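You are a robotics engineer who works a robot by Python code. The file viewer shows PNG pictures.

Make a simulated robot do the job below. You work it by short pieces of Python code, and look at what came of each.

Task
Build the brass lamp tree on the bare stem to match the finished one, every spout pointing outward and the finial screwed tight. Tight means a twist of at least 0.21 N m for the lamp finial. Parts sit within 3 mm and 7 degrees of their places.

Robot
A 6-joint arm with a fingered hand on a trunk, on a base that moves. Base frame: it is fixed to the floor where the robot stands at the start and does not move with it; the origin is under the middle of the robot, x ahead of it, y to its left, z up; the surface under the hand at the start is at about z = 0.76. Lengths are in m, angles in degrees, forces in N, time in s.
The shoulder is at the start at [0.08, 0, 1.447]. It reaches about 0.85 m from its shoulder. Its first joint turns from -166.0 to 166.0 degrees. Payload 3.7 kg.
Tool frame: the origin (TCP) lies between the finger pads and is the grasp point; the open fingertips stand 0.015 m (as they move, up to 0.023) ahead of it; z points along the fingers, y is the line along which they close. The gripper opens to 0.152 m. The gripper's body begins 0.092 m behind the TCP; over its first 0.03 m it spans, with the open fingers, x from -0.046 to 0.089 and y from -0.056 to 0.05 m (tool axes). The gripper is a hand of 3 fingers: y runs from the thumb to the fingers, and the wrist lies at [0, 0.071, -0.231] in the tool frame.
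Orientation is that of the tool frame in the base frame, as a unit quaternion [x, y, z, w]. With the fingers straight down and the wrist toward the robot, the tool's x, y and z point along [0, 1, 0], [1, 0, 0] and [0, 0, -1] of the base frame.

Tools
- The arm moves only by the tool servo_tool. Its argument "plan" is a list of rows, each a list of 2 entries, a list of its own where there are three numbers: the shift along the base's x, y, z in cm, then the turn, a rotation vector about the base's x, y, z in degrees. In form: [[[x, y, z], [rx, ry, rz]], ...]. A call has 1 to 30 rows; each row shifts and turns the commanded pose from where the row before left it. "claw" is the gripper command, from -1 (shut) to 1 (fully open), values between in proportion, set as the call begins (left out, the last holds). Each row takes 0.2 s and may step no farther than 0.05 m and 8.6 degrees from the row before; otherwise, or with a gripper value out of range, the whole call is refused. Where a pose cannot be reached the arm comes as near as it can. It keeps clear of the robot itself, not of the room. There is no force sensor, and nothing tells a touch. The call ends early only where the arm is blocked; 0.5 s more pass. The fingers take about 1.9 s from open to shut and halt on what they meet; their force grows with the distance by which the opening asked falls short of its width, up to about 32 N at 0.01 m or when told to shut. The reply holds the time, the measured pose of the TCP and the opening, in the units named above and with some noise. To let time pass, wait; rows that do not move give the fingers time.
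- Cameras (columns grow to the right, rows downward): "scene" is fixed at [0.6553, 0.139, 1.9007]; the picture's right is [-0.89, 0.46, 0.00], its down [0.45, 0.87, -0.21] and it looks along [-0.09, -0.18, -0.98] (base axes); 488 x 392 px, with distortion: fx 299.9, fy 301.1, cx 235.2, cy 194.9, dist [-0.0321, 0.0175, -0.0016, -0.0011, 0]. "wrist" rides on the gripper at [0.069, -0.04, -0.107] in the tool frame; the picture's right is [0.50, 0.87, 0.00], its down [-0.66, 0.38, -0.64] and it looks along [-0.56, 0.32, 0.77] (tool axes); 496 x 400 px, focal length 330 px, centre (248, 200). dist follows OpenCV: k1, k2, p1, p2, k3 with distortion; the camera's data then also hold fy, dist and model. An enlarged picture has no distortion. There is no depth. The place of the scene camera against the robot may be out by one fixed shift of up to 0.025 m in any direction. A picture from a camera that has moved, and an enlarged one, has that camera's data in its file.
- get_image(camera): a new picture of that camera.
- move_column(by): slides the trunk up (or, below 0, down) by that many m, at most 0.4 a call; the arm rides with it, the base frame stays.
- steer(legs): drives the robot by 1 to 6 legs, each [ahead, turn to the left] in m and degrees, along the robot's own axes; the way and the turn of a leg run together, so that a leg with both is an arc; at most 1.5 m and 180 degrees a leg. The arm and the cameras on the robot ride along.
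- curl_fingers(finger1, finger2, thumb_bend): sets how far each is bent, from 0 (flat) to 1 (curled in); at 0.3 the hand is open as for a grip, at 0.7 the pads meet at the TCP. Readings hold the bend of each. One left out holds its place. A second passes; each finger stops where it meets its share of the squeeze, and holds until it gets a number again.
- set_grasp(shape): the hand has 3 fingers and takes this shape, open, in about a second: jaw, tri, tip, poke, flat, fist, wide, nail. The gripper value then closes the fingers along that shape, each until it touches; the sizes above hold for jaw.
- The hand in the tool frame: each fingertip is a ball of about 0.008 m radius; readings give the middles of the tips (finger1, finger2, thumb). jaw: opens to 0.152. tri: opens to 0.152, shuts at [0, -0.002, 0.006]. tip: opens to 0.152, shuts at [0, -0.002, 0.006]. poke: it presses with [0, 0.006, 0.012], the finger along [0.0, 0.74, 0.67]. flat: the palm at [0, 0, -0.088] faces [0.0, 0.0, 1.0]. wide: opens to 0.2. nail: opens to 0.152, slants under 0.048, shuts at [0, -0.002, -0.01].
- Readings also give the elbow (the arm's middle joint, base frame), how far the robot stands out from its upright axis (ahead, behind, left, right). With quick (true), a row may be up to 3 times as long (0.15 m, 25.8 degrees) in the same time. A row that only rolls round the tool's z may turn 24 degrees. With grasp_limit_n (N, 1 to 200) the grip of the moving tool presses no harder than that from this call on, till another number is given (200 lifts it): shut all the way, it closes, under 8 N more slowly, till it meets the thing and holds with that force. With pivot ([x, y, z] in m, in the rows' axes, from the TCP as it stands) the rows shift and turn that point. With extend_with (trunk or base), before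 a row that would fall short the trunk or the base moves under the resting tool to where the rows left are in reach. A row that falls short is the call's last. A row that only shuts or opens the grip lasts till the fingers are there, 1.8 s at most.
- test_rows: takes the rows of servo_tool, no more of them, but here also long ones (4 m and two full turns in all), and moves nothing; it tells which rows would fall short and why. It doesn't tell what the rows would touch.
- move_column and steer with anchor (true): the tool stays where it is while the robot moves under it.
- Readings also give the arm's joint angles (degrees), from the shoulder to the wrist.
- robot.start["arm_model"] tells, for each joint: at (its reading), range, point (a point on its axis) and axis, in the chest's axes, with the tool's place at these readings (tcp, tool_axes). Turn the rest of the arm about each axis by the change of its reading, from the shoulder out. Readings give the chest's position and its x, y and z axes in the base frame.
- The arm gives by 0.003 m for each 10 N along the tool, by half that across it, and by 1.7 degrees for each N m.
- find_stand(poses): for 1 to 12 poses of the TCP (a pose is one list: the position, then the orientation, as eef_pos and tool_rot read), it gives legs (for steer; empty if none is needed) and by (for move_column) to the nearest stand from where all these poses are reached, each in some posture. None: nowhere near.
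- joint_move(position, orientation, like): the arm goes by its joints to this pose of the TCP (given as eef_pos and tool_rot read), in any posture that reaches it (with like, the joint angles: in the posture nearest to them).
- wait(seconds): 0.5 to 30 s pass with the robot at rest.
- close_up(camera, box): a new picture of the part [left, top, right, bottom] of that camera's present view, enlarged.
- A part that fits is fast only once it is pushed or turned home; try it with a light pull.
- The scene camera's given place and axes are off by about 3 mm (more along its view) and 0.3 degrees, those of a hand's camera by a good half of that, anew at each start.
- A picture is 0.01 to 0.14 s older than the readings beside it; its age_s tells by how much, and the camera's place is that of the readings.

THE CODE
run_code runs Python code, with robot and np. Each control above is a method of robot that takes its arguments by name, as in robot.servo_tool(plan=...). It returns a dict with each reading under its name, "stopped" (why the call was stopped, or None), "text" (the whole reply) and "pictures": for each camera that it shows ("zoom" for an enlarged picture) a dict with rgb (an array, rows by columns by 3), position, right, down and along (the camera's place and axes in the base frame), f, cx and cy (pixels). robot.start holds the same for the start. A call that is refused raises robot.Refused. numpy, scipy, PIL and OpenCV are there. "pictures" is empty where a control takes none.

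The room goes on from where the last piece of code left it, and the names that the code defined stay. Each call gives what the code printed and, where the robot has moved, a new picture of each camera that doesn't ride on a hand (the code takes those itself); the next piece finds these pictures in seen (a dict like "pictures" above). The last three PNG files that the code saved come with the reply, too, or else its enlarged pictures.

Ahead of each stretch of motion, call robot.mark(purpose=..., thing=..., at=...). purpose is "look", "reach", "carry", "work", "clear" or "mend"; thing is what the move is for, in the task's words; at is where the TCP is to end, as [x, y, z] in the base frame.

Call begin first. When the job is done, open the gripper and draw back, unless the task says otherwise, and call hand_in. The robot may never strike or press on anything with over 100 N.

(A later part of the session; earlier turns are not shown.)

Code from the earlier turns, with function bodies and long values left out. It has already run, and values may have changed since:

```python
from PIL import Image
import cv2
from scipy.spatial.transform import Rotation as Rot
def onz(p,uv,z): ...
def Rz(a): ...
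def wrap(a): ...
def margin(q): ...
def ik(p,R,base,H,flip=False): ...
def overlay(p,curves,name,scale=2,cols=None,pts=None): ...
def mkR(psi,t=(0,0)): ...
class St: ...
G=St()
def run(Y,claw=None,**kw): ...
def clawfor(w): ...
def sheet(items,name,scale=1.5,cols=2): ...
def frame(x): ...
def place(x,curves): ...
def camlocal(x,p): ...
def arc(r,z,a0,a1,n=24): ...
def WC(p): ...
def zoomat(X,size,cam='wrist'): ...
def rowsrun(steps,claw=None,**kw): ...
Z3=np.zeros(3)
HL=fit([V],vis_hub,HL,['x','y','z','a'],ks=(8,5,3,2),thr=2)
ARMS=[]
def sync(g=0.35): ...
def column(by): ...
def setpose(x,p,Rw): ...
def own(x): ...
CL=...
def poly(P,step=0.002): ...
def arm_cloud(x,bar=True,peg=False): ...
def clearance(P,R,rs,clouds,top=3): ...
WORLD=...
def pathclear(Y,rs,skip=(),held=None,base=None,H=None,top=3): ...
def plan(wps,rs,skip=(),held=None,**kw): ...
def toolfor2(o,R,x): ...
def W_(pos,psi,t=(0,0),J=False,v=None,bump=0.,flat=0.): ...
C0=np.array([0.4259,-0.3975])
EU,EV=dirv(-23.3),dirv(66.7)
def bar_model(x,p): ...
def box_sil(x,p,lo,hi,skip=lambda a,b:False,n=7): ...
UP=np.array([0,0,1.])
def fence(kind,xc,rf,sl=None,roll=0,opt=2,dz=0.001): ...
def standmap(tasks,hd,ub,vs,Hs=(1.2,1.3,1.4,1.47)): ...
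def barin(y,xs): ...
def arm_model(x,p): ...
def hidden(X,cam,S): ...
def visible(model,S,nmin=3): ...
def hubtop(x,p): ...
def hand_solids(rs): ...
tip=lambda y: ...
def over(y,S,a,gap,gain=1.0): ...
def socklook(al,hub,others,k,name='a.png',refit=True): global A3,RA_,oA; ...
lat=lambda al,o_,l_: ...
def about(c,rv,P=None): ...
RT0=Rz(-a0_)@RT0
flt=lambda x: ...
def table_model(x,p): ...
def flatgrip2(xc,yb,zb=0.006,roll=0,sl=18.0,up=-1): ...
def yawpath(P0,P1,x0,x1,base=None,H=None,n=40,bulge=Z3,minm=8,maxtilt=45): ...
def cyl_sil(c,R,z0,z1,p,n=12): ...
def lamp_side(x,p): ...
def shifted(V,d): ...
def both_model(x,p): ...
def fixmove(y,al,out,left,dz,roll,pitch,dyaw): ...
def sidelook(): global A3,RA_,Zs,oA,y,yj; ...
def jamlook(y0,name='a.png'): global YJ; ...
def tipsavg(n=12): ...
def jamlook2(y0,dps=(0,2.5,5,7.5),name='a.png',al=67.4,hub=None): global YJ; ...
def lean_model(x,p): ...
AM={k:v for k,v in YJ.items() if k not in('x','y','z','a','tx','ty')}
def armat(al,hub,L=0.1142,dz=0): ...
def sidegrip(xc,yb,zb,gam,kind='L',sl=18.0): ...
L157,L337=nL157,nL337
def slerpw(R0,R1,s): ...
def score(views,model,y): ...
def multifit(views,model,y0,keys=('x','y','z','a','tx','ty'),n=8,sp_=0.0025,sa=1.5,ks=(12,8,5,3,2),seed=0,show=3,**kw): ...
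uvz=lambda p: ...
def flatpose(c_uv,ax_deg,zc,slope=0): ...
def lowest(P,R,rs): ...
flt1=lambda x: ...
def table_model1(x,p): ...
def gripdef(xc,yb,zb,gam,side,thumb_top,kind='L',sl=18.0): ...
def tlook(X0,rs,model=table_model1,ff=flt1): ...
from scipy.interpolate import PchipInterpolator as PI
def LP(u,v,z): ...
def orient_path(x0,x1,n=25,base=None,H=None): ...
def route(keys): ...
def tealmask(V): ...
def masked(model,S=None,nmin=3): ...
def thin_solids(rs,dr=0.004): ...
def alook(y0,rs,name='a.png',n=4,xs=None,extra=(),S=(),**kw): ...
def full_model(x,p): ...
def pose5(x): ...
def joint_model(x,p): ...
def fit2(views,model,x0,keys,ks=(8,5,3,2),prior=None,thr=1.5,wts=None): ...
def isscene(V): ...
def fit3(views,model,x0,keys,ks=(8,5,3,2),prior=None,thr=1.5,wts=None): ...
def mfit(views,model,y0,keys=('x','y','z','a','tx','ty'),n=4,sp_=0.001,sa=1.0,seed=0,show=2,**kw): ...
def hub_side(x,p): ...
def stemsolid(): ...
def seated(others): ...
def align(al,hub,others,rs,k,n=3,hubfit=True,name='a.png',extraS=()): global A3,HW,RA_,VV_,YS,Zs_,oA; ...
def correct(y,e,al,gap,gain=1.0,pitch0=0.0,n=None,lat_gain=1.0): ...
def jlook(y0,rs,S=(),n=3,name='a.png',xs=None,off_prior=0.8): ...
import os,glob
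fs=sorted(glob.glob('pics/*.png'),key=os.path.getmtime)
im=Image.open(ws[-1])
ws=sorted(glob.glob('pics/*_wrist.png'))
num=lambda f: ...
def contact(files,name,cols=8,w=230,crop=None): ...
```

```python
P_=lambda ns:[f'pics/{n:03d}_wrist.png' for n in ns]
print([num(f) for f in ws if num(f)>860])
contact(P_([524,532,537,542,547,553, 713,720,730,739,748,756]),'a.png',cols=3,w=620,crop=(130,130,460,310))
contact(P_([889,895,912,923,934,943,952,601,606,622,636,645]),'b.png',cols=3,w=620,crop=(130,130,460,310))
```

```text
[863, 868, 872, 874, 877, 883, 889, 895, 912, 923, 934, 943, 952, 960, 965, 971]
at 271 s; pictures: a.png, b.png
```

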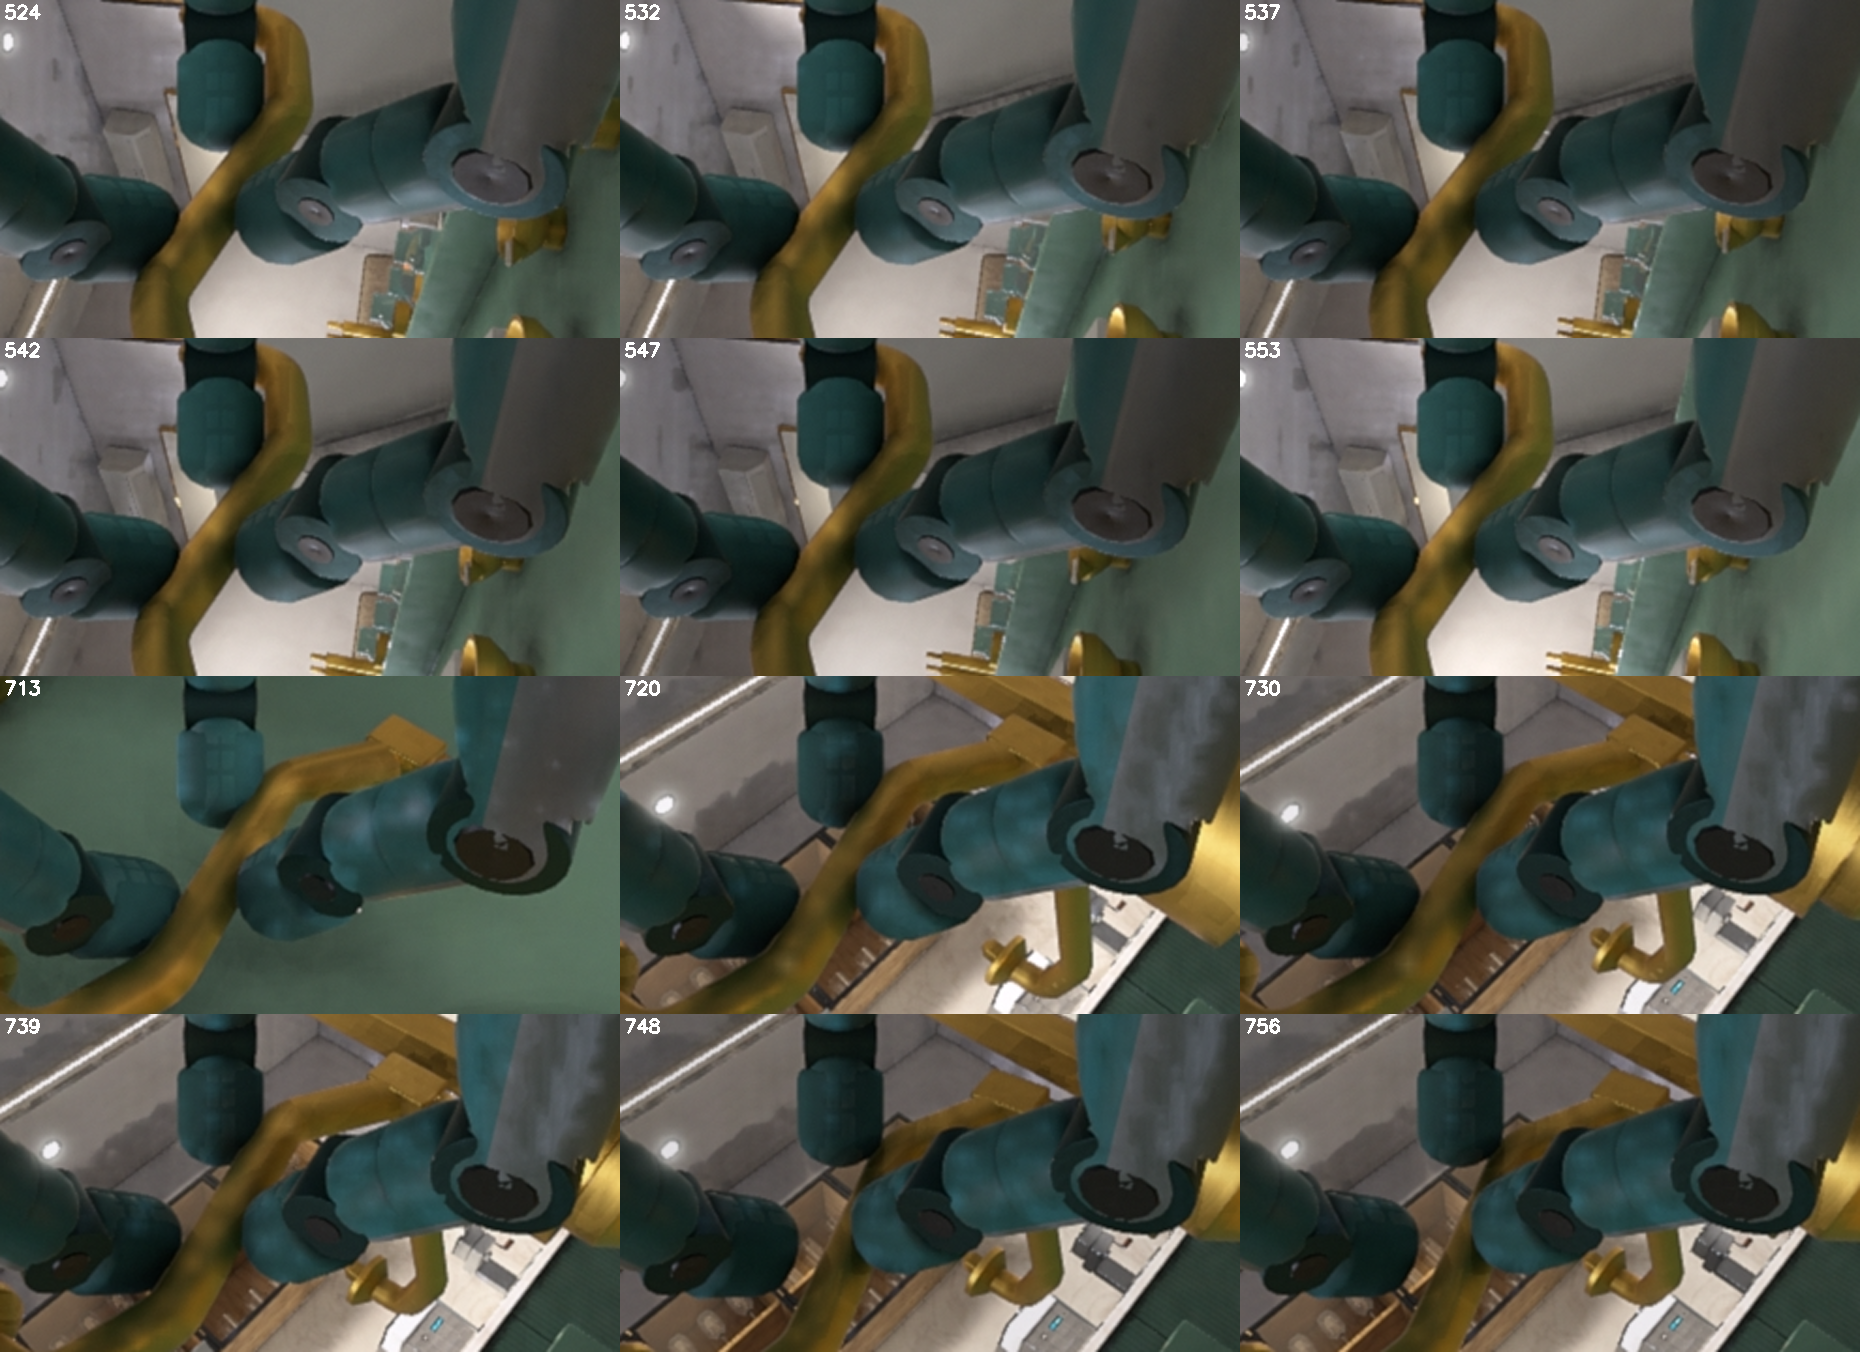

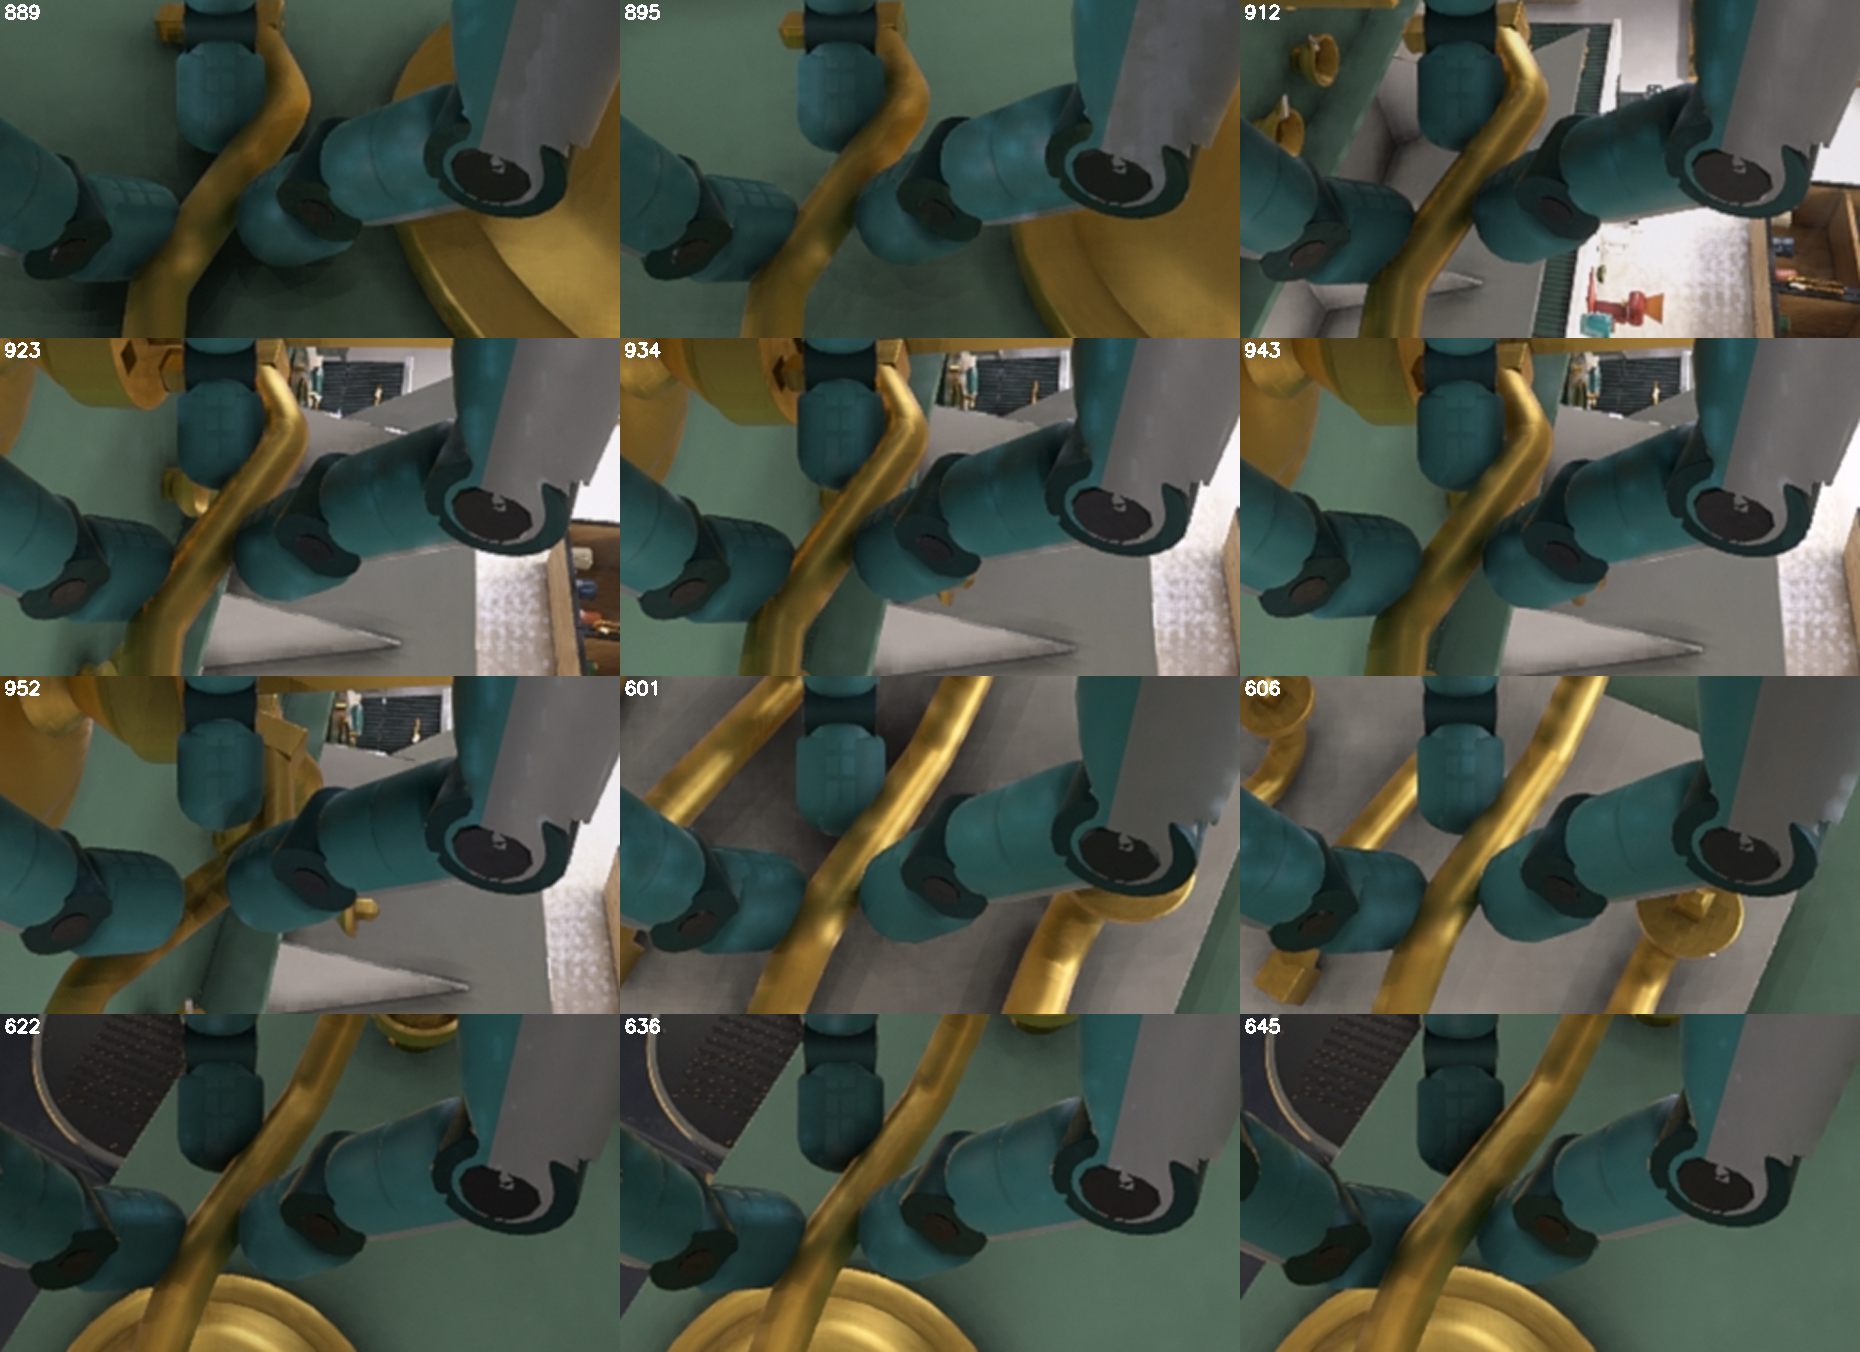

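```python
flt0=lambda x: dict(setpose(AM,np.array([x['x'],x['y'],x['z']]),Rz(x['a'])@RT0),peg=1)
def table_model0(x,p):
    y=flt0(x)
    if 'vis' in x: y['vis']=flt0(x['vis'])
    return full_model(y,p)
Zs=zoomat(np.r_[C0+0.09*EU-0.03*EV,0.77],0.25,'scene')
hd_=onz(Zs,(404/1.7*488/496,456/1.7*392/400),0.768);ds_=onz(Zs,(374/1.7*488/496,177/1.7*392/400),0.773);print(uvz(hd_),uvz(ds_))
loc=RT0@[0.1142,0,0.034];a0=np.degrees(np.arctan2(*(ds_-hd_)[1::-1]))-np.degrees(np.arctan2(loc[1],loc[0]))
mt=masked(table_model0,seated([L337]))
X=multifit([Zs],mt,dict(x=hd_[0],y=hd_[1],z=0.7660,a=a0),keys=('x','y','a'),n=5,sp_=0.002,sa=1.5)
Xs=dict(X);yf=flt0(X);WORLD['a6']=arm_cloud(yf,peg=True)
o,R=frame(yf);c=poly(CL['L'],0.0005)
for s in (0,0.0284,0.057,0.07,0.0825,0.1,0.1142): print(s,uvz(o+R@[s,0,np.interp(s,*c.T)]))
Image.fromarray(overlay(Zs,mt(X,Zs),None,2)).save('a.png')
L245=armat(245.7,HL);W2=dict(WORLD,L245=arm_cloud(L245));W2.pop('a6');near={k:W2[k] for k in('stem','hubL','L337','L157','foot','cup1','L245')}
for tt_ in (0,1):
  for xc in (0.057,0.063,0.069):
    o2,R2_=gripdef(xc,-0.0045,0.0065,0,-1,tt_);P,ps,t=toolfor2(o2,R2_,yf);R=mkR(ps,(0,0))
    print(tt_,xc,uvz(P),round(wrap(ps)),clearance(P,R,[0.017,0.017,0.026],near,4))
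```

```text
u 0.1017 v 0.0159 z 0.7680 u 0.1091 v -0.1036 z 0.7730
   (171, 221) {'x': 0.5264, 'y': -0.4243, 'a': -93.7}
   (168, 221) {'x': 0.5264, 'y': -0.4243, 'a': -93.7}
   (165, 221) {'x': 0.5264, 'y': -0.4243, 'a': -93.7}
0 u 0.0930 v 0.0116 z 0.7668
0.0284 u 0.0902 v -0.0194 z 0.7688
0.057 u 0.1085 v -0.0433 z 0.7692
0.07 u 0.1168 v -0.0541 z 0.7694
0.0825 u 0.1248 v -0.0646 z 0.7696
0.1 u 0.1267 v -0.0824 z 0.7706
0.1142 u 0.1139 v -0.1020 z 0.7725
0 0.057 u 0.1053 v -0.0456 z 0.7761 -166 [(-4.7, 'palm', 'L337'), (3.4, 'thp', 'L337'), (10.9, 'f2d', 'foot'), (11.7, 'f2p', 'L337')]
0 0.063 u 0.1091 v -0.0506 z 0.7762 -166 [(-2.6, 'palm', 'L337'), (8.0, 'thp', 'L337'), (15.7, 'f2d', 'foot'), (16.2, 'f2m', 'foot')]
0 0.069 u 0.1130 v -0.0556 z 0.7763 -166 [(0.2, 'palm', 'L337'), (12.2, 'thp', 'L337'), (19.8, 'f2m', 'foot'), (20.2, 'f2d', 'foot')]
1 0.057 u 0.1124 v -0.0402 z 0.7753 14 [(-17.0, 'f1p', 'L337'), (-14.9, 'cam', 'L337'), (-12.8, 'palm', 'L337'), (-5.9, 'wrist', 'L337')]
1 0.063 u 0.1163 v -0.0452 z 0.7754 14 [(-12.0, 'f1p', 'L337'), (-11.8, 'cam', 'L337'), (-10.3, 'palm', 'L337'), (-3.7, 'wrist', 'L337')]
1 0.069 u 0.1201 v -0.0502 z 0.7755 14 [(-7.7, 'cam', 'L337'), (-7.4, 'palm', 'L337'), (-7.0, 'f1p', 'L337'), (-0.9, 'wrist', 'L337')]
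at 271 s; pictures: a.png
```

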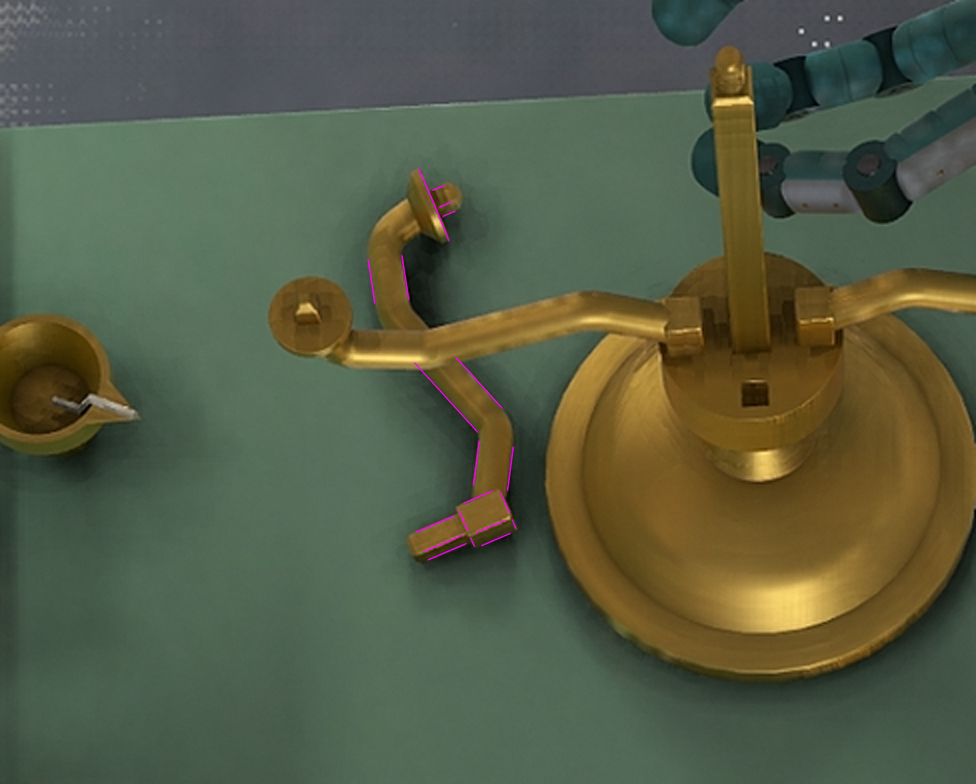

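```python
A5=dict(AM,**{k:ARMS[5][k] for k in('x','y','z','a','tx','ty')});print(uvz(frame(A5)[0]),A5['a'],own(A5))
for i in (1,3,4,7): print(i,uvz(frame(ARMS[i])[0]),round(ARMS[i]['a'],1))
def tpose(o,R,x): P,ps,t=toolfor2(o,R,x);return P,ps,t
for roll in (-15,-8,0):
    g=fence('L',0.0555,0.023,roll=roll,dz=-0.0008);o5,R5=g[:2]
    P,ps,t=tpose(o5,R5,A5);R=mkR(ps,t);Wt={k:v for k,v in WORLD.items() if k!='arm5'}
    print('roll',roll,'pick',round(wrap(ps)),t.round(0),[(H,round(margin(ik(P,R,G.base,H))),round(margin(ik(P+UP*0.04,R,G.base,H)))) for H in (1.28,1.335,1.39,1.44)],clearance(P,R,[0.023,0.023,0.027],Wt,3))
    P2,ps2,t2=tpose(o5,R5,L245);print('    place',round(wrap(ps2)),t2.round(0),clearance(P2,mkR(ps2,t2),[0.025,0.025,0.025],{k:WORLD[k] for k in('stem','hubL','L337','L157')},3))
    o2,R2_=gripdef(0.063,-0.0045,0.0065,0,-1,0);P3,ps3,t3=toolfor2(o2,R2_,yf);P4,ps4,t4=toolfor2(o2,R2_,armat(65.7,HL))
    tasks={'place245':[(P2,ps2,t2),(P2+UP*0.05,ps2,t2)],'lying':[(P3,ps3,(0,0)),(P3+UP*0.03,ps3,(0,0))],'ins65':[(P4,ps4,t4),(P4+UP*0.04,ps4,t4)]}
    if roll==-15:
        for hd in (-112,-90,-60): standmap(tasks,hd,0.144,(-0.25,-0.35,-0.45,-0.55,-0.65),Hs=(1.1,1.2,1.3,1.4,1.47))
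    else: standmap({'place245':tasks['place245']},-112,0.144,(-0.25,-0.35,-0.45,-0.55,-0.65),Hs=(1.1,1.2,1.3,1.4,1.47))
```

```text
u 0.1931 v 0.5467 z 0.7857 152.0 [-0.   1.9]
1 u 0.1778 v 0.3635 z 0.7857 151.6
3 u 0.1850 v 0.4552 z 0.7857 151.6
4 u 0.1890 v 0.5010 z 0.7857 151.6
7 u 0.2011 v 0.6375 z 0.7857 151.6
roll -15 pick -121 [-23. -10.] [(1.28, 41, 34), (1.335, 40, 44), (1.39, 17, 36), (1.44, -99, 4)] [(7.6, 'thp', 'arm7'), (11.1, 'thm', 'arm7'), (14.0, 'f2d', 'arm4')]
    place -27 [ 10. -21.] [(29.6, 'f1p', 'stem'), (33.1, 'f1m', 'stem'), (33.4, 'f1t', 'hubL')]
heading -112 u 0.144    v:     -0.25     -0.35     -0.45     -0.55     -0.65
place245                       -         -    7@1.47    5@1.40    6@1.30
lying                    27@1.30   15@1.30    4@1.30         -         -
ins65                    20@1.30   11@1.20    6@1.10    2@1.10         -
heading -90 u 0.144    v:     -0.25     -0.35     -0.45     -0.55     -0.65
place245                       -         -    4@1.47   15@1.47    6@1.40
lying                    34@1.40   22@1.40    2@1.30         -         -
ins65                    37@1.40   29@1.40   25@1.30   12@1.10         -
heading -60 u 0.144    v:     -0.25     -0.35     -0.45     -0.55     -0.65
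place245                       -         -         -   10@1.47   10@1.40
lying                    37@1.40   22@1.40    7@1.40         -    2@1.20
ins65                    39@1.40   34@1.40   21@1.30   16@1.20         -
roll -8 pick -119 [-16. -14.] [(1.28, 41, 34), (1.335, 44, 44), (1.39, 24, 40), (1.44, -99, 17)] [(12.1, 'f2m', 'arm4'), (12.6, 'f2d', 'arm4'), (15.8, 'thp', 'arm7')]
    place -26 [ 13. -15.] [(31.4, 'f1p', 'stem'), (31.8, 'f1t', 'hubL'), (34.5, 'f1d', 'hubL')]
heading -112 u 0.144    v:     -0.25     -0.35     -0.45     -0.55     -0.65
place245                       -         -    4@1.47    4@1.40         -
roll 0 pick -118 [ -9. -18.] [(1.28, 41, 34), (1.335, 46, 44), (1.39, 26, 41), (1.44, -99, 19)] [(10.1, 'f2m', 'arm4'), (11.1, 'f2d', 'arm4'), (16.6, 'f1d', 'arm4')]
    place -24 [16. -7.] [(29.9, 'cam', 'stem'), (30.0, 'f1t', 'hubL'), (32.5, 'f1d', 'hubL')]
heading -112 u 0.144    v:     -0.25     -0.35     -0.45     -0.55     -0.65
place245                       -         -         -         -         -
at 271 s; pictures: none, as the robot has not moved
```

```python
def tk(o,R,x,dz): P,ps,t=toolfor2(o,R,x);return [(P,ps,t),(P+UP*dz,ps,t)]
tasks={}
for opt,roll in ((1,0),(1,12),(1,-12),(2,-12),(2,-20)):
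    o5,R5=fence('L',0.0555,0.023,roll=roll,opt=opt,dz=-0.0008)[:2]
    tasks[f'pick o{opt} r{roll}']=tk(o5,R5,A5,0.035);tasks[f'place o{opt} r{roll}']=tk(o5,R5,L245,0.04)
    P,ps,t=tasks[f'pick o{opt} r{roll}'][0];P2,ps2,t2=tasks[f'place o{opt} r{roll}'][0]
    print(opt,roll,round(wrap(ps)),t.round(0),clearance(P,mkR(ps,t),[0.023,0.023,0.027],Wt,2),'|',round(wrap(ps2)),t2.round(0),clearance(P2,mkR(ps2,t2),[0.025,0.025,0.025],{k:WORLD[k] for k in('stem','hubL','L337','L157')},2))
for hd in (-135,-112,-90,-67):
    standmap({k:v for k,v in tasks.items() if 'pick' in k},hd,0.144,(0.5,0.4,0.27,0.15,0.0),Hs=(1.25,1.3,1.35,1.4,1.47))
    standmap({k:v for k,v in tasks.items() if 'place' in k},hd,0.144,(-0.1,-0.2,-0.3,-0.4,-0.5,-0.58),Hs=(1.25,1.3,1.35,1.4,1.47))
```

```text
1 0 62 [ -9. -18.] [(-10.6, 'thm', 'arm4'), (-9.6, 'thd', 'arm4')] | 156 [16. -7.] [(30.0, 'f2t', 'hubL'), (32.5, 'f2d', 'hubL')]
1 12 60 [-20. -12.] [(-4.2, 'thd', 'arm4'), (-3.3, 'thm', 'arm4')] | 154 [ 11. -18.] [(27.3, 'f2t', 'hubL'), (29.4, 'f2d', 'hubL')]
1 -12 64 [  2. -23.] [(-10.0, 'thm', 'arm4'), (-5.6, 'thd', 'arm4')] | 158 [21.  4.] [(30.3, 'f2p', 'stem'), (32.7, 'f2t', 'hubL')]
2 -12 -120 [-20. -12.] [(11.1, 'thp', 'arm7'), (13.4, 'f2d', 'arm4')] | -26 [ 11. -18.] [(30.3, 'f1p', 'stem'), (32.7, 'f1t', 'hubL')]
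2 -20 -122 [-27.  -7.] [(2.2, 'thp', 'arm7'), (5.7, 'thm', 'arm7')] | -28 [  7. -26.] [(28.6, 'f1p', 'stem'), (32.1, 'f1m', 'stem')]
heading -135 u 0.144    v:      0.50      0.40      0.27      0.15      0.00
pick o1 r0               29@1.30   23@1.30   15@1.25         -         -
pick o1 r12              26@1.30   15@1.25         -         -         -
pick o1 r-12             32@1.30   30@1.35   24@1.30         -         -
pick o2 r-12             29@1.35   34@1.35   36@1.30   24@1.25         -
pick o2 r-20             31@1.30   35@1.30   32@1.25         -         -
heading -135 u 0.144    v:     -0.10     -0.20     -0.30     -0.40     -0.50     -0.58
place o1 r0              16@1.47    0@1.47    9@1.25   20@1.47   20@1.25   11@1.25
place o1 r12             22@1.47    3@1.47   10@1.25   28@1.47   15@1.25    7@1.25
place o1 r-12            14@1.47         -    7@1.25   16@1.30   23@1.30   15@1.25
place o2 r-12                  -         -         -    6@1.47    3@1.40    6@1.35
place o2 r-20                  -         -    2@1.47    9@1.47   20@1.47   16@1.40
heading -112 u 0.144    v:      0.50      0.40      0.27      0.15      0.00
pick o1 r0               33@1.35   26@1.35   16@1.30         -         -
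pick o1 r12              25@1.35   16@1.30         -         -         -
pick o1 r-12             36@1.35   30@1.35   27@1.35   15@1.25         -
pick o2 r-12             34@1.35   39@1.35   38@1.30   40@1.25         -
pick o2 r-20             36@1.35   40@1.35   39@1.30   27@1.25         -
heading -112 u 0.144    v:     -0.10     -0.20     -0.30     -0.40     -0.50     -0.58
place o1 r0              16@1.47         -   10@1.25   23@1.47   40@1.47   31@1.30
place o1 r12             22@1.47    3@1.47   12@1.25   36@1.47   34@1.30   26@1.25
place o1 r-12            13@1.47         -    7@1.30   17@1.35   29@1.47   36@1.35
place o2 r-12                  -         -         -    2@1.47   14@1.47   12@1.40
place o2 r-20                  -         -         -    7@1.47   17@1.47   13@1.40
heading -90 u 0.144    v:      0.50      0.40      0.27      0.15      0.00
pick o1 r0               36@1.40   29@1.40   19@1.35         -         -
pick o1 r12              26@1.35   19@1.35    2@1.25         -         -
pick o1 r-12             42@1.40   36@1.40   22@1.40   17@1.30         -
pick o2 r-12             39@1.40   44@1.40   44@1.35   42@1.30         -
pick o2 r-20             42@1.40   43@1.40   44@1.35   36@1.25         -
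heading -90 u 0.144    v:     -0.10     -0.20     -0.30     -0.40     -0.50     -0.58
place o1 r0              18@1.47    2@1.47    8@1.25   24@1.47   41@1.47   47@1.40
place o1 r12             25@1.47    6@1.47   11@1.30   37@1.47   54@1.47   46@1.40
place o1 r-12            14@1.47         -    7@1.30   18@1.35   31@1.47   39@1.40
place o2 r-12                  -         -         -         -   10@1.47    7@1.40
place o2 r-20                  -         -         -    4@1.47   14@1.47   24@1.47
heading -67 u 0.144    v:      0.50      0.40      0.27      0.15      0.00
pick o1 r0               38@1.40   29@1.40   18@1.40    9@1.30         -
pick o1 r12              33@1.40   23@1.40    4@1.30         -         -
pick o1 r-12             42@1.40   35@1.40   28@1.40   20@1.35         -
pick o2 r-12             35@1.40   41@1.40   47@1.40   43@1.35   16@1.25
pick o2 r-20             39@1.40   43@1.40   42@1.40   39@1.30         -
heading -67 u 0.144    v:     -0.10     -0.20     -0.30     -0.40     -0.50     -0.58
place o1 r0              22@1.47    6@1.47    6@1.30   22@1.47   41@1.47   52@1.47
place o1 r12             30@1.47   13@1.47    8@1.30   36@1.47   53@1.47   55@1.47
place o1 r-12            17@1.47    3@1.47    5@1.30   17@1.35   31@1.47   41@1.47
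place o2 r-12                  -         -         -         -    6@1.47   16@1.47
place o2 r-20                  -         -         -    2@1.47   11@1.47   19@1.47
at 271 s; pictures: none, as the robot has not moved
```

```python
o5,R5=fence('L',0.0555,0.023,roll=-14,dz=-0.0010)[:2]
Pg,psg,tg=toolfor2(o5,R5,A5);Rg=mkR(psg,tg);rs=[0.023]*3
yt=setpose(A5,*frame(A5));c=poly(CL['L'],0.0005);print(np.array([Rg.T@(frame(A5)[0]+frame(A5)[1]@[s,0,np.interp(s,*c.T)]-Pg) for s in (0.036,0.0555,0.075)]).round(4))
Ppre=Pg+Rg@[0,0.002,-0.03]
by=0.175;st=G.cmd.copy();Yc=np.array([np.r_[G.P+UP*by*s,G.psi,G.t] for s in np.linspace(0,1,16)]);pathclear(Yc,[0.024]*3,top=3)
st[2]+=by;H1=G.H+by
x1=np.r_[Ppre-Rg[:,2]*0.05,psg,tg];Z=orient_path(st,x1,H=H1);s=np.linspace(0,1,len(Z))
print(uvz(st[:3]),uvz(x1[:3]),Z[[0,-1],3:])
def route(keys,Z):
    f=PI([k[0] for k in keys],np.array([k[1] for k in keys]));s=np.linspace(0,1,len(Z));return [W_(f(a),z[3],z[4:]) for a,z in zip(s[1:],Z[1:])]
keys=[(0,st[:3]),(0.15,LP(-0.04,-0.03,1.075)),(0.4,LP(-0.0,0.16,1.04)),(0.7,LP(0.07,0.38,0.96)),(1,x1[:3])]
Y,ok,c_=plan(route(keys,Z)+[W_(Ppre,Z[-1,3],tg,v=0.025)],rs,start=st,H=H1,wmax=8.4,blend=0.4);print(Y[-1],psg)
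```

```text
[[ 0.0205 -0.003   0.0068]
 [ 0.     -0.003   0.0068]
 [-0.0205 -0.003   0.0068]]
  clear mm [(17.5, 'L157', 'f2p', 1), (22.8, 'hubL', 'f2m', 1), (31.2, 'stem', 'f2m', 4)]
u 0.0004 v -0.0833 z 1.0475 u 0.1096 v 0.5698 z 0.8791 [[-233.779   -20.9038  -69.2595]
 [-120.4691  -21.7609  -10.5302]]
rows 21 min margin 19.2 end margin 43.7 max joint step 8.7 max tilt 72.3
  clear mm [(7.6, 'arm5', 'f2m', 21), (19.8, 'arm4', 'f2t', 21), (27.6, 'arm7', 'thp', 21)]
[   0.7609    0.064     0.8334 -120.4691  -21.7721  -10.5273] -120.47054078464902
at 271 s; pictures: none, as the robot has not moved
```

```python
robot.mark(purpose='reach',thing='long arm',at=[float(v) for v in Pg])
r=column(by)
st=G.cmd.copy();Z=orient_path(st,x1);keys[0]=(0,st[:3])
Y,ok,c_=plan(route(keys,Z)+[W_(Ppre,Z[-1,3],tg,v=0.025)],rs,wmax=8.4,blend=0.4);assert ok and c_>4
r=run(Y,claw=clawfor(2*(0.023-0.008)));sync();print(r['fingertips'])
def tray_model(x,p): return full_model(dict(x,peg=0),p)
def topviews(y):
    o,R=frame(y);L=y['L'];return [zoomat(o+R@[0.008,0,0.008],0.06),zoomat(o+R@[L,0,0.034],0.06),zoomat(o+R@[L*0.5,0,0.015],L*1.3)]
def plook(y0,rs,model=tray_model,keys=('x','y','z','a','tx','ty'),S=(),n=3,xs=None,name='a.png',prior=None,sp_=0.0015,ks=(12,8,5,3,2)):
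    xs=xs or ((0.036,0.0555,0.075) if y0['L']>0.1 else (0.019,0.031,0.043))
    Wc=WC(G.W);VV=topviews(y0);m=masked(model,thin_solids(rs)+list(S))
    y=mfit([Wc]+VV,m,dict(y0),keys=keys,n=n,sp_=sp_,sa=0.7,ks=ks,prior=prior)
    print('moved mm',((frame(y)[0]-frame(y0)[0])*1e3).round(1),'deg',Rot.from_matrix(frame(y)[1]@frame(y0)[1].T).as_rotvec(degrees=True).round(1),'own',own(y),'a',round(y['a']%360,1));print(barin(y,xs),G.last['fingertips'])
    sheet([(Wc,m(y,Wc))]+[(V,m(y,V)) for V in VV],name,scale=1.5);return y
y=plook(A5,rs,prior={'tx':0.5,'ty':0.5})
```

```text
t=274.1 P=[ 0.394  -0.4738  1.0452] psi=-233.7 tilt=[-20.9 -69.3] w=0.0323 H=1.323 q=[-18, 34, 0, 64, 103, -52, 125]
  lag mm/deg [ 0.3  0.4 -2. ] [ 0.02  0.   -0.04]
rows 21 min margin 19.2 end margin 43.7 max joint step 8.7 max tilt 72.4
  clear mm [(7.6, 'arm5', 'f2m', 21), (19.8, 'arm4', 'f2t', 21), (27.6, 'arm7', 'thp', 21)]
t=278.8 P=[0.7594 0.0638 0.8316] psi=-120.5 tilt=[-21.8 -10.3] w=0.0298 H=1.323 q=[-109, 32, 0, 67, 16, -71, 109]
  lag mm/deg [-1.4 -0.4 -2.1] [-0.02 -0.05  0.21]
[[0.0206, 0.0111, 0.0057], [-0.0203, 0.0127, 0.0063], [-0.0002, -0.0228, 0.0061]]
   143 {'x': 0.8194, 'y': 0.026, 'z': 0.7868, 'a': 152.0, 'tx': -2.0, 'ty': -0.5}
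   91 {'x': 0.8186, 'y': 0.0261, 'z': 0.7856, 'a': 151.1, 'tx': -0.1, 'ty': -1.9}
moved mm [-0.1 -2.3  1.1] deg [-1.1  1.2 -0.1] own [1.57 1.4 ] a 152.0
[[ 0.024  -0.0039  0.0347]
 [ 0.0035 -0.0038  0.0346]
 [-0.017  -0.0036  0.0345]] [[0.0206, 0.0111, 0.0057], [-0.0203, 0.0127, 0.0063], [-0.0002, -0.0228, 0.0061]]
at 279 s; pictures: scene, a.png
```

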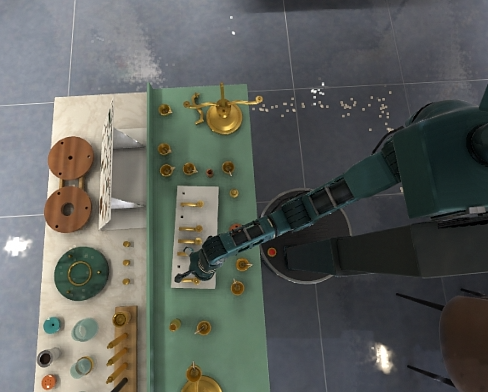

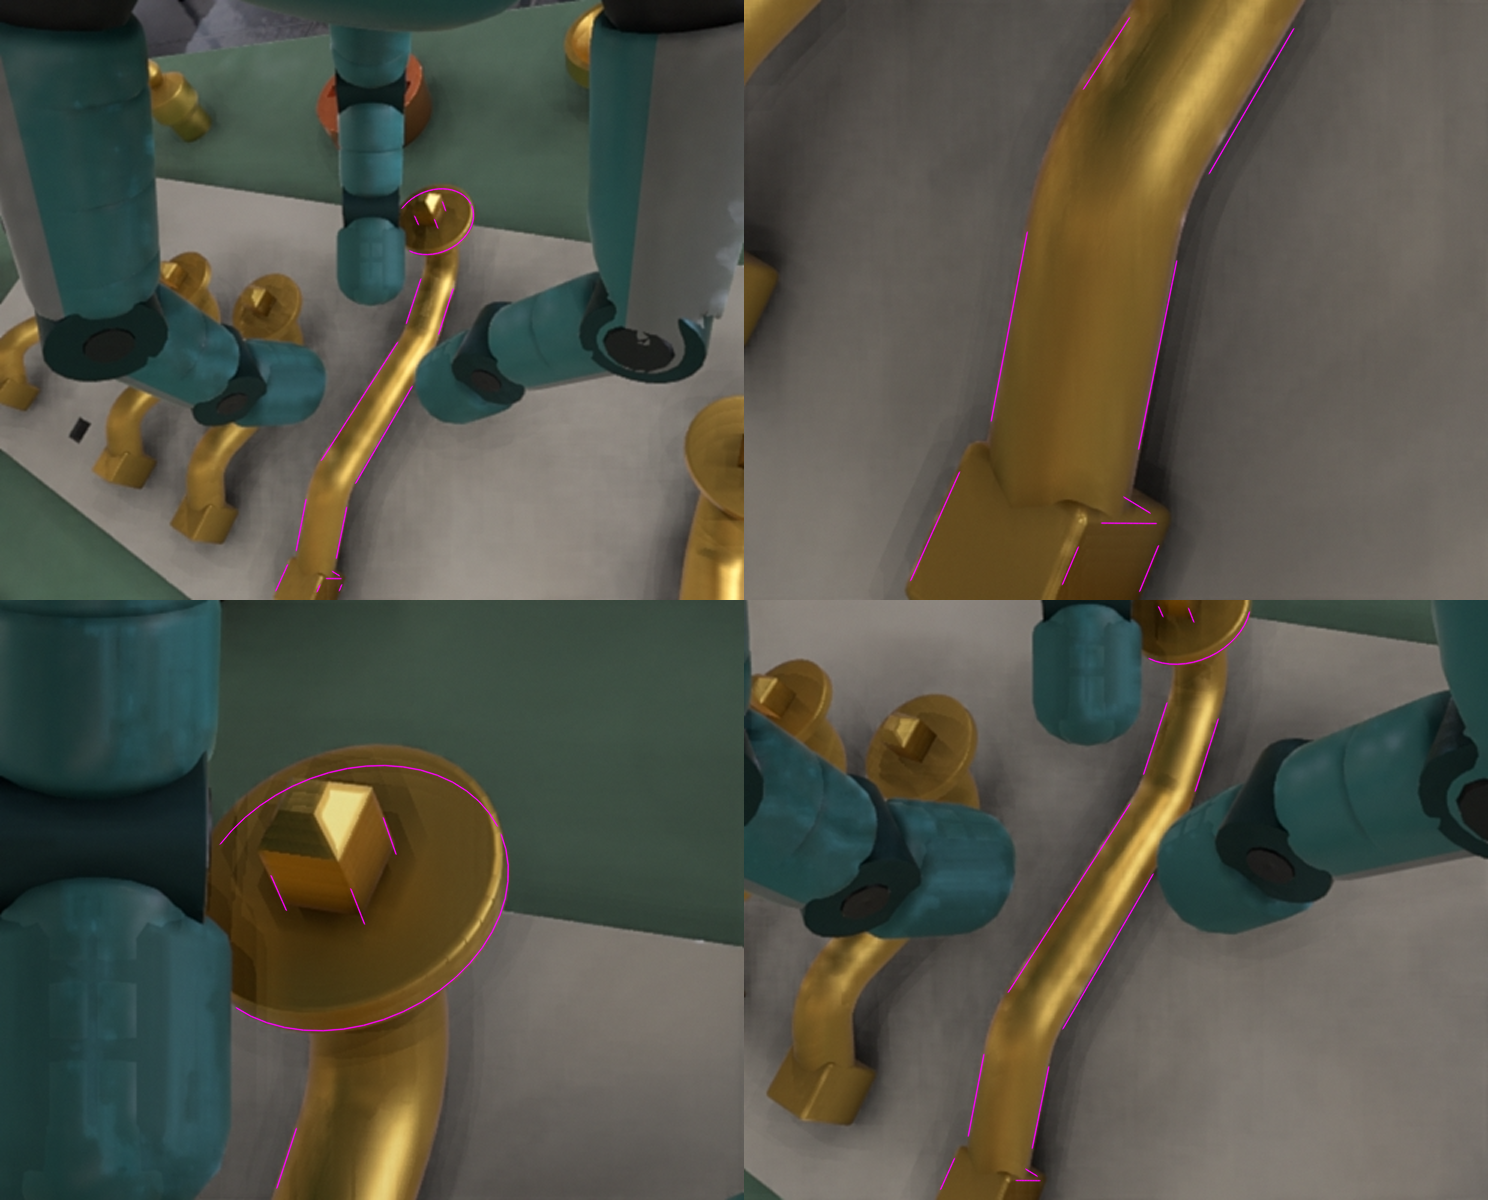

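```python
def full_model(x,p):
    hw=0.0058;pw=0.0038;L=x['L'];xv=dict(x,**x['vis']) if 'vis' in x else x
    cd=camlocal(xv,p)-[L,0,0.034];el=np.degrees(np.arctan2(cd[2],np.hypot(cd[0],cd[1])))
    def parts(x):
        cs=box_sil(x,p,(-hw,-hw,0.0002),(hw,hw,0.0158),lambda A,B: False,10)
        if x.get('peg',1): cs+=box_sil(x,p,(-pw,-pw,-0.0185),(pw,pw,0.001),lambda A,B: abs(A[2]-B[2])<1e-6,14)
        cs+=box_sil(x,p,(L-0.0034,-0.0034,0.0345),(L+0.0034,0.0034,0.0411),lambda A,B: abs(A[2]-B[2])<1e-6,5)
        c=camlocal(x,p)-[L,0,0];az=np.degrees(np.arctan2(c[1],c[0]));O=np.array([L,0,0])
        cs+=[O+arc(x['Rd'],0.034 if el<28 else 0.034-0.0021,az-85,az+85,26),O+arc(x['Rd'],0.034,az+95,az+265,26)]
        return cs
    cs=parts(x);cv=parts(xv) if xv is not x else cs;cam=camlocal(xv,p);c=CL['L' if L>0.1 else 'S'];P=np.c_[c[:,0],0*c[:,0],c[:,1]];P[0]=P[0]+(P[1]-P[0])*0.2
    S=[('c',P[i],P[i+1],0.0061) for i in range(len(P)-1)]+[('b',Z3,np.eye(3),np.array([-.0056,-.0056,0.0004]),np.array([.0056,.0056,0.0156])),('b',Z3,np.eye(3),np.array([L-.0033,-.0033,0.034]),np.array([L+.0033,.0033,0.0445])),('b',Z3,np.eye(3),np.array([-.0036,-.0036,-0.02]),np.array([.0036,.0036,0]))]
    out=[]
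    for i,(a,b) in enumerate(zip(cs,cv)):
        k=~hidden(b,cam,S)
        if i==len(cs)-1 and el<1: continue
        e=np.flatnonzero(np.diff(np.r_[0,k,0]));out+=[a[s:t] for s,t in zip(e[::2],e[1::2]) if t-s>=3]
    bs=place(x,out);o,R=frame(xv);Sd=[('c',o+R@[L,0,0.031],o+R@[L,0,0.0311],0.0125)]
    bv=bar_model(xv,p)
    for a,b in zip(bar_model(x,p) if xv is not x else bv,bv):
        k=~hidden(b,np.array(p['position']),Sd) if el>20 else np.ones(len(b),bool)
        e=np.flatnonzero(np.diff(np.r_[0,k,0]));bs+=[a[s:t] for s,t in zip(e[::2],e[1::2]) if t-s>=3]
    return bs
y=plook(dict(A5,y=A5['y']-0.0015,z=A5['z']+0.002),rs,prior={'tx':0.4,'ty':0.4},n=6)
```

```text
199 {'x': 0.8186, 'y': 0.0265, 'z': 0.7866, 'a': 151.9, 'tx': -0.8, 'ty': -0.6}
   195 {'x': 0.8187, 'y': 0.0266, 'z': 0.7867, 'a': 151.9, 'tx': -0.8, 'ty': -0.6}
moved mm [-0.8 -0.2 -1.1] deg [ 0.1  1.1 -0.2] own [0.43 0.89] a 151.9
[[ 0.0233 -0.0036  0.0344]
 [ 0.0028 -0.0036  0.0341]
 [-0.0177 -0.0035  0.0338]] [[0.0206, 0.0111, 0.0057], [-0.0203, 0.0127, 0.0063], [-0.0002, -0.0228, 0.0061]]
at 279 s; pictures: a.png
```

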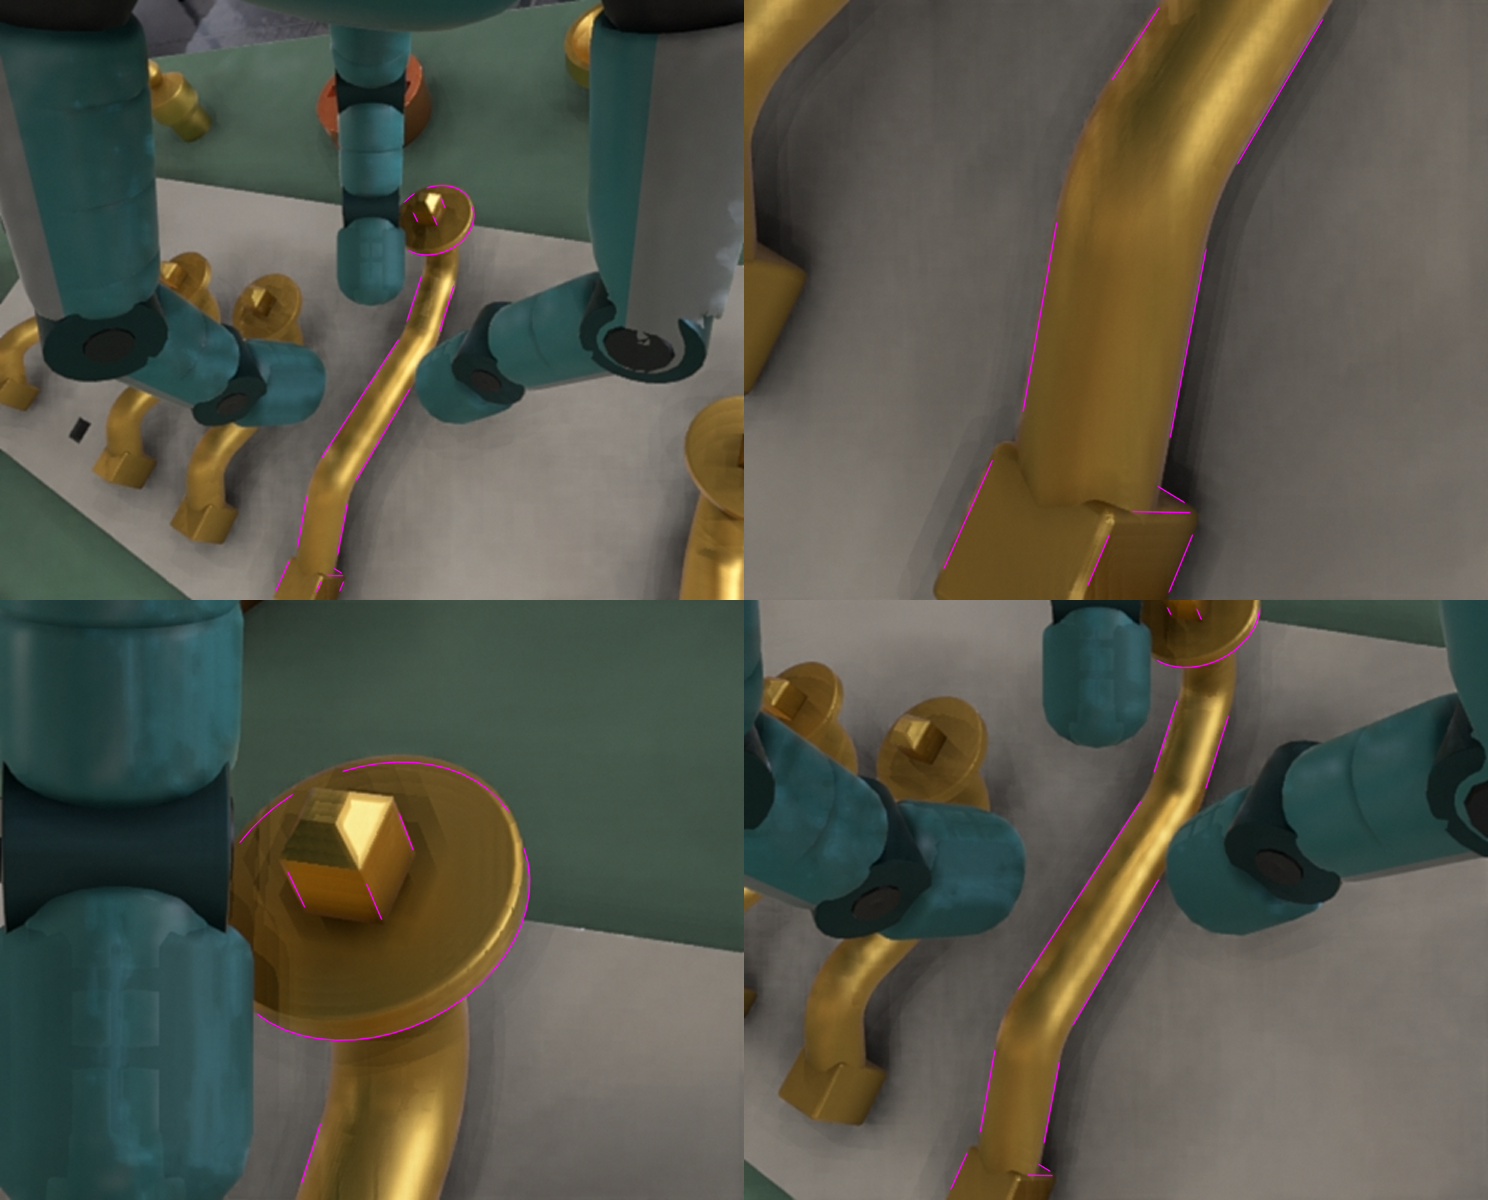

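```python
yw=dict(y)
d1=G.R@[0.0028,0.0005,0.0225];d2=G.R@[0,-0.0021,0.0042]
r=rowsrun([(d1*0.3,Z3),(d1*0.42,Z3),(d1*0.28,Z3),(d2*0.7,Z3),(d2*0.3,Z3)])
y=plook(yw,rs,prior={'tx':0.4,'ty':0.4},n=4,sp_=0.001)
```

```text
t=280.1 P=[0.7698 0.0548 0.8069] psi=-120.6 tilt=[-21.7 -10.4] w=0.0298 H=1.323 q=[-108, 34, 0, 57, 18, -64, 105]
  cmd [   0.7682    0.054     0.8089 -120.4753  -21.7892  -10.4536] lag mm [ 1.3 -0.  -1.7]
   177 {'x': 0.8196, 'y': 0.0272, 'z': 0.7846, 'a': 151.4, 'tx': -1.9, 'ty': 0.8}
   107 {'x': 0.8199, 'y': 0.0286, 'z': 0.7864, 'a': 152.5, 'tx': -1.1, 'ty': -0.6}
moved mm [ 0.9  0.7 -2. ] deg [-1.1  1.4 -0.5] own [2.05 0.23] a 151.4
[[ 0.0192 -0.0022  0.0079]
 [-0.0013 -0.002   0.0074]
 [-0.0218 -0.0018  0.0069]] [[0.0206, 0.0111, 0.0057], [-0.0203, 0.0127, 0.0063], [-0.0002, -0.0228, 0.0061]]
at 280 s; pictures: scene, a.png
```

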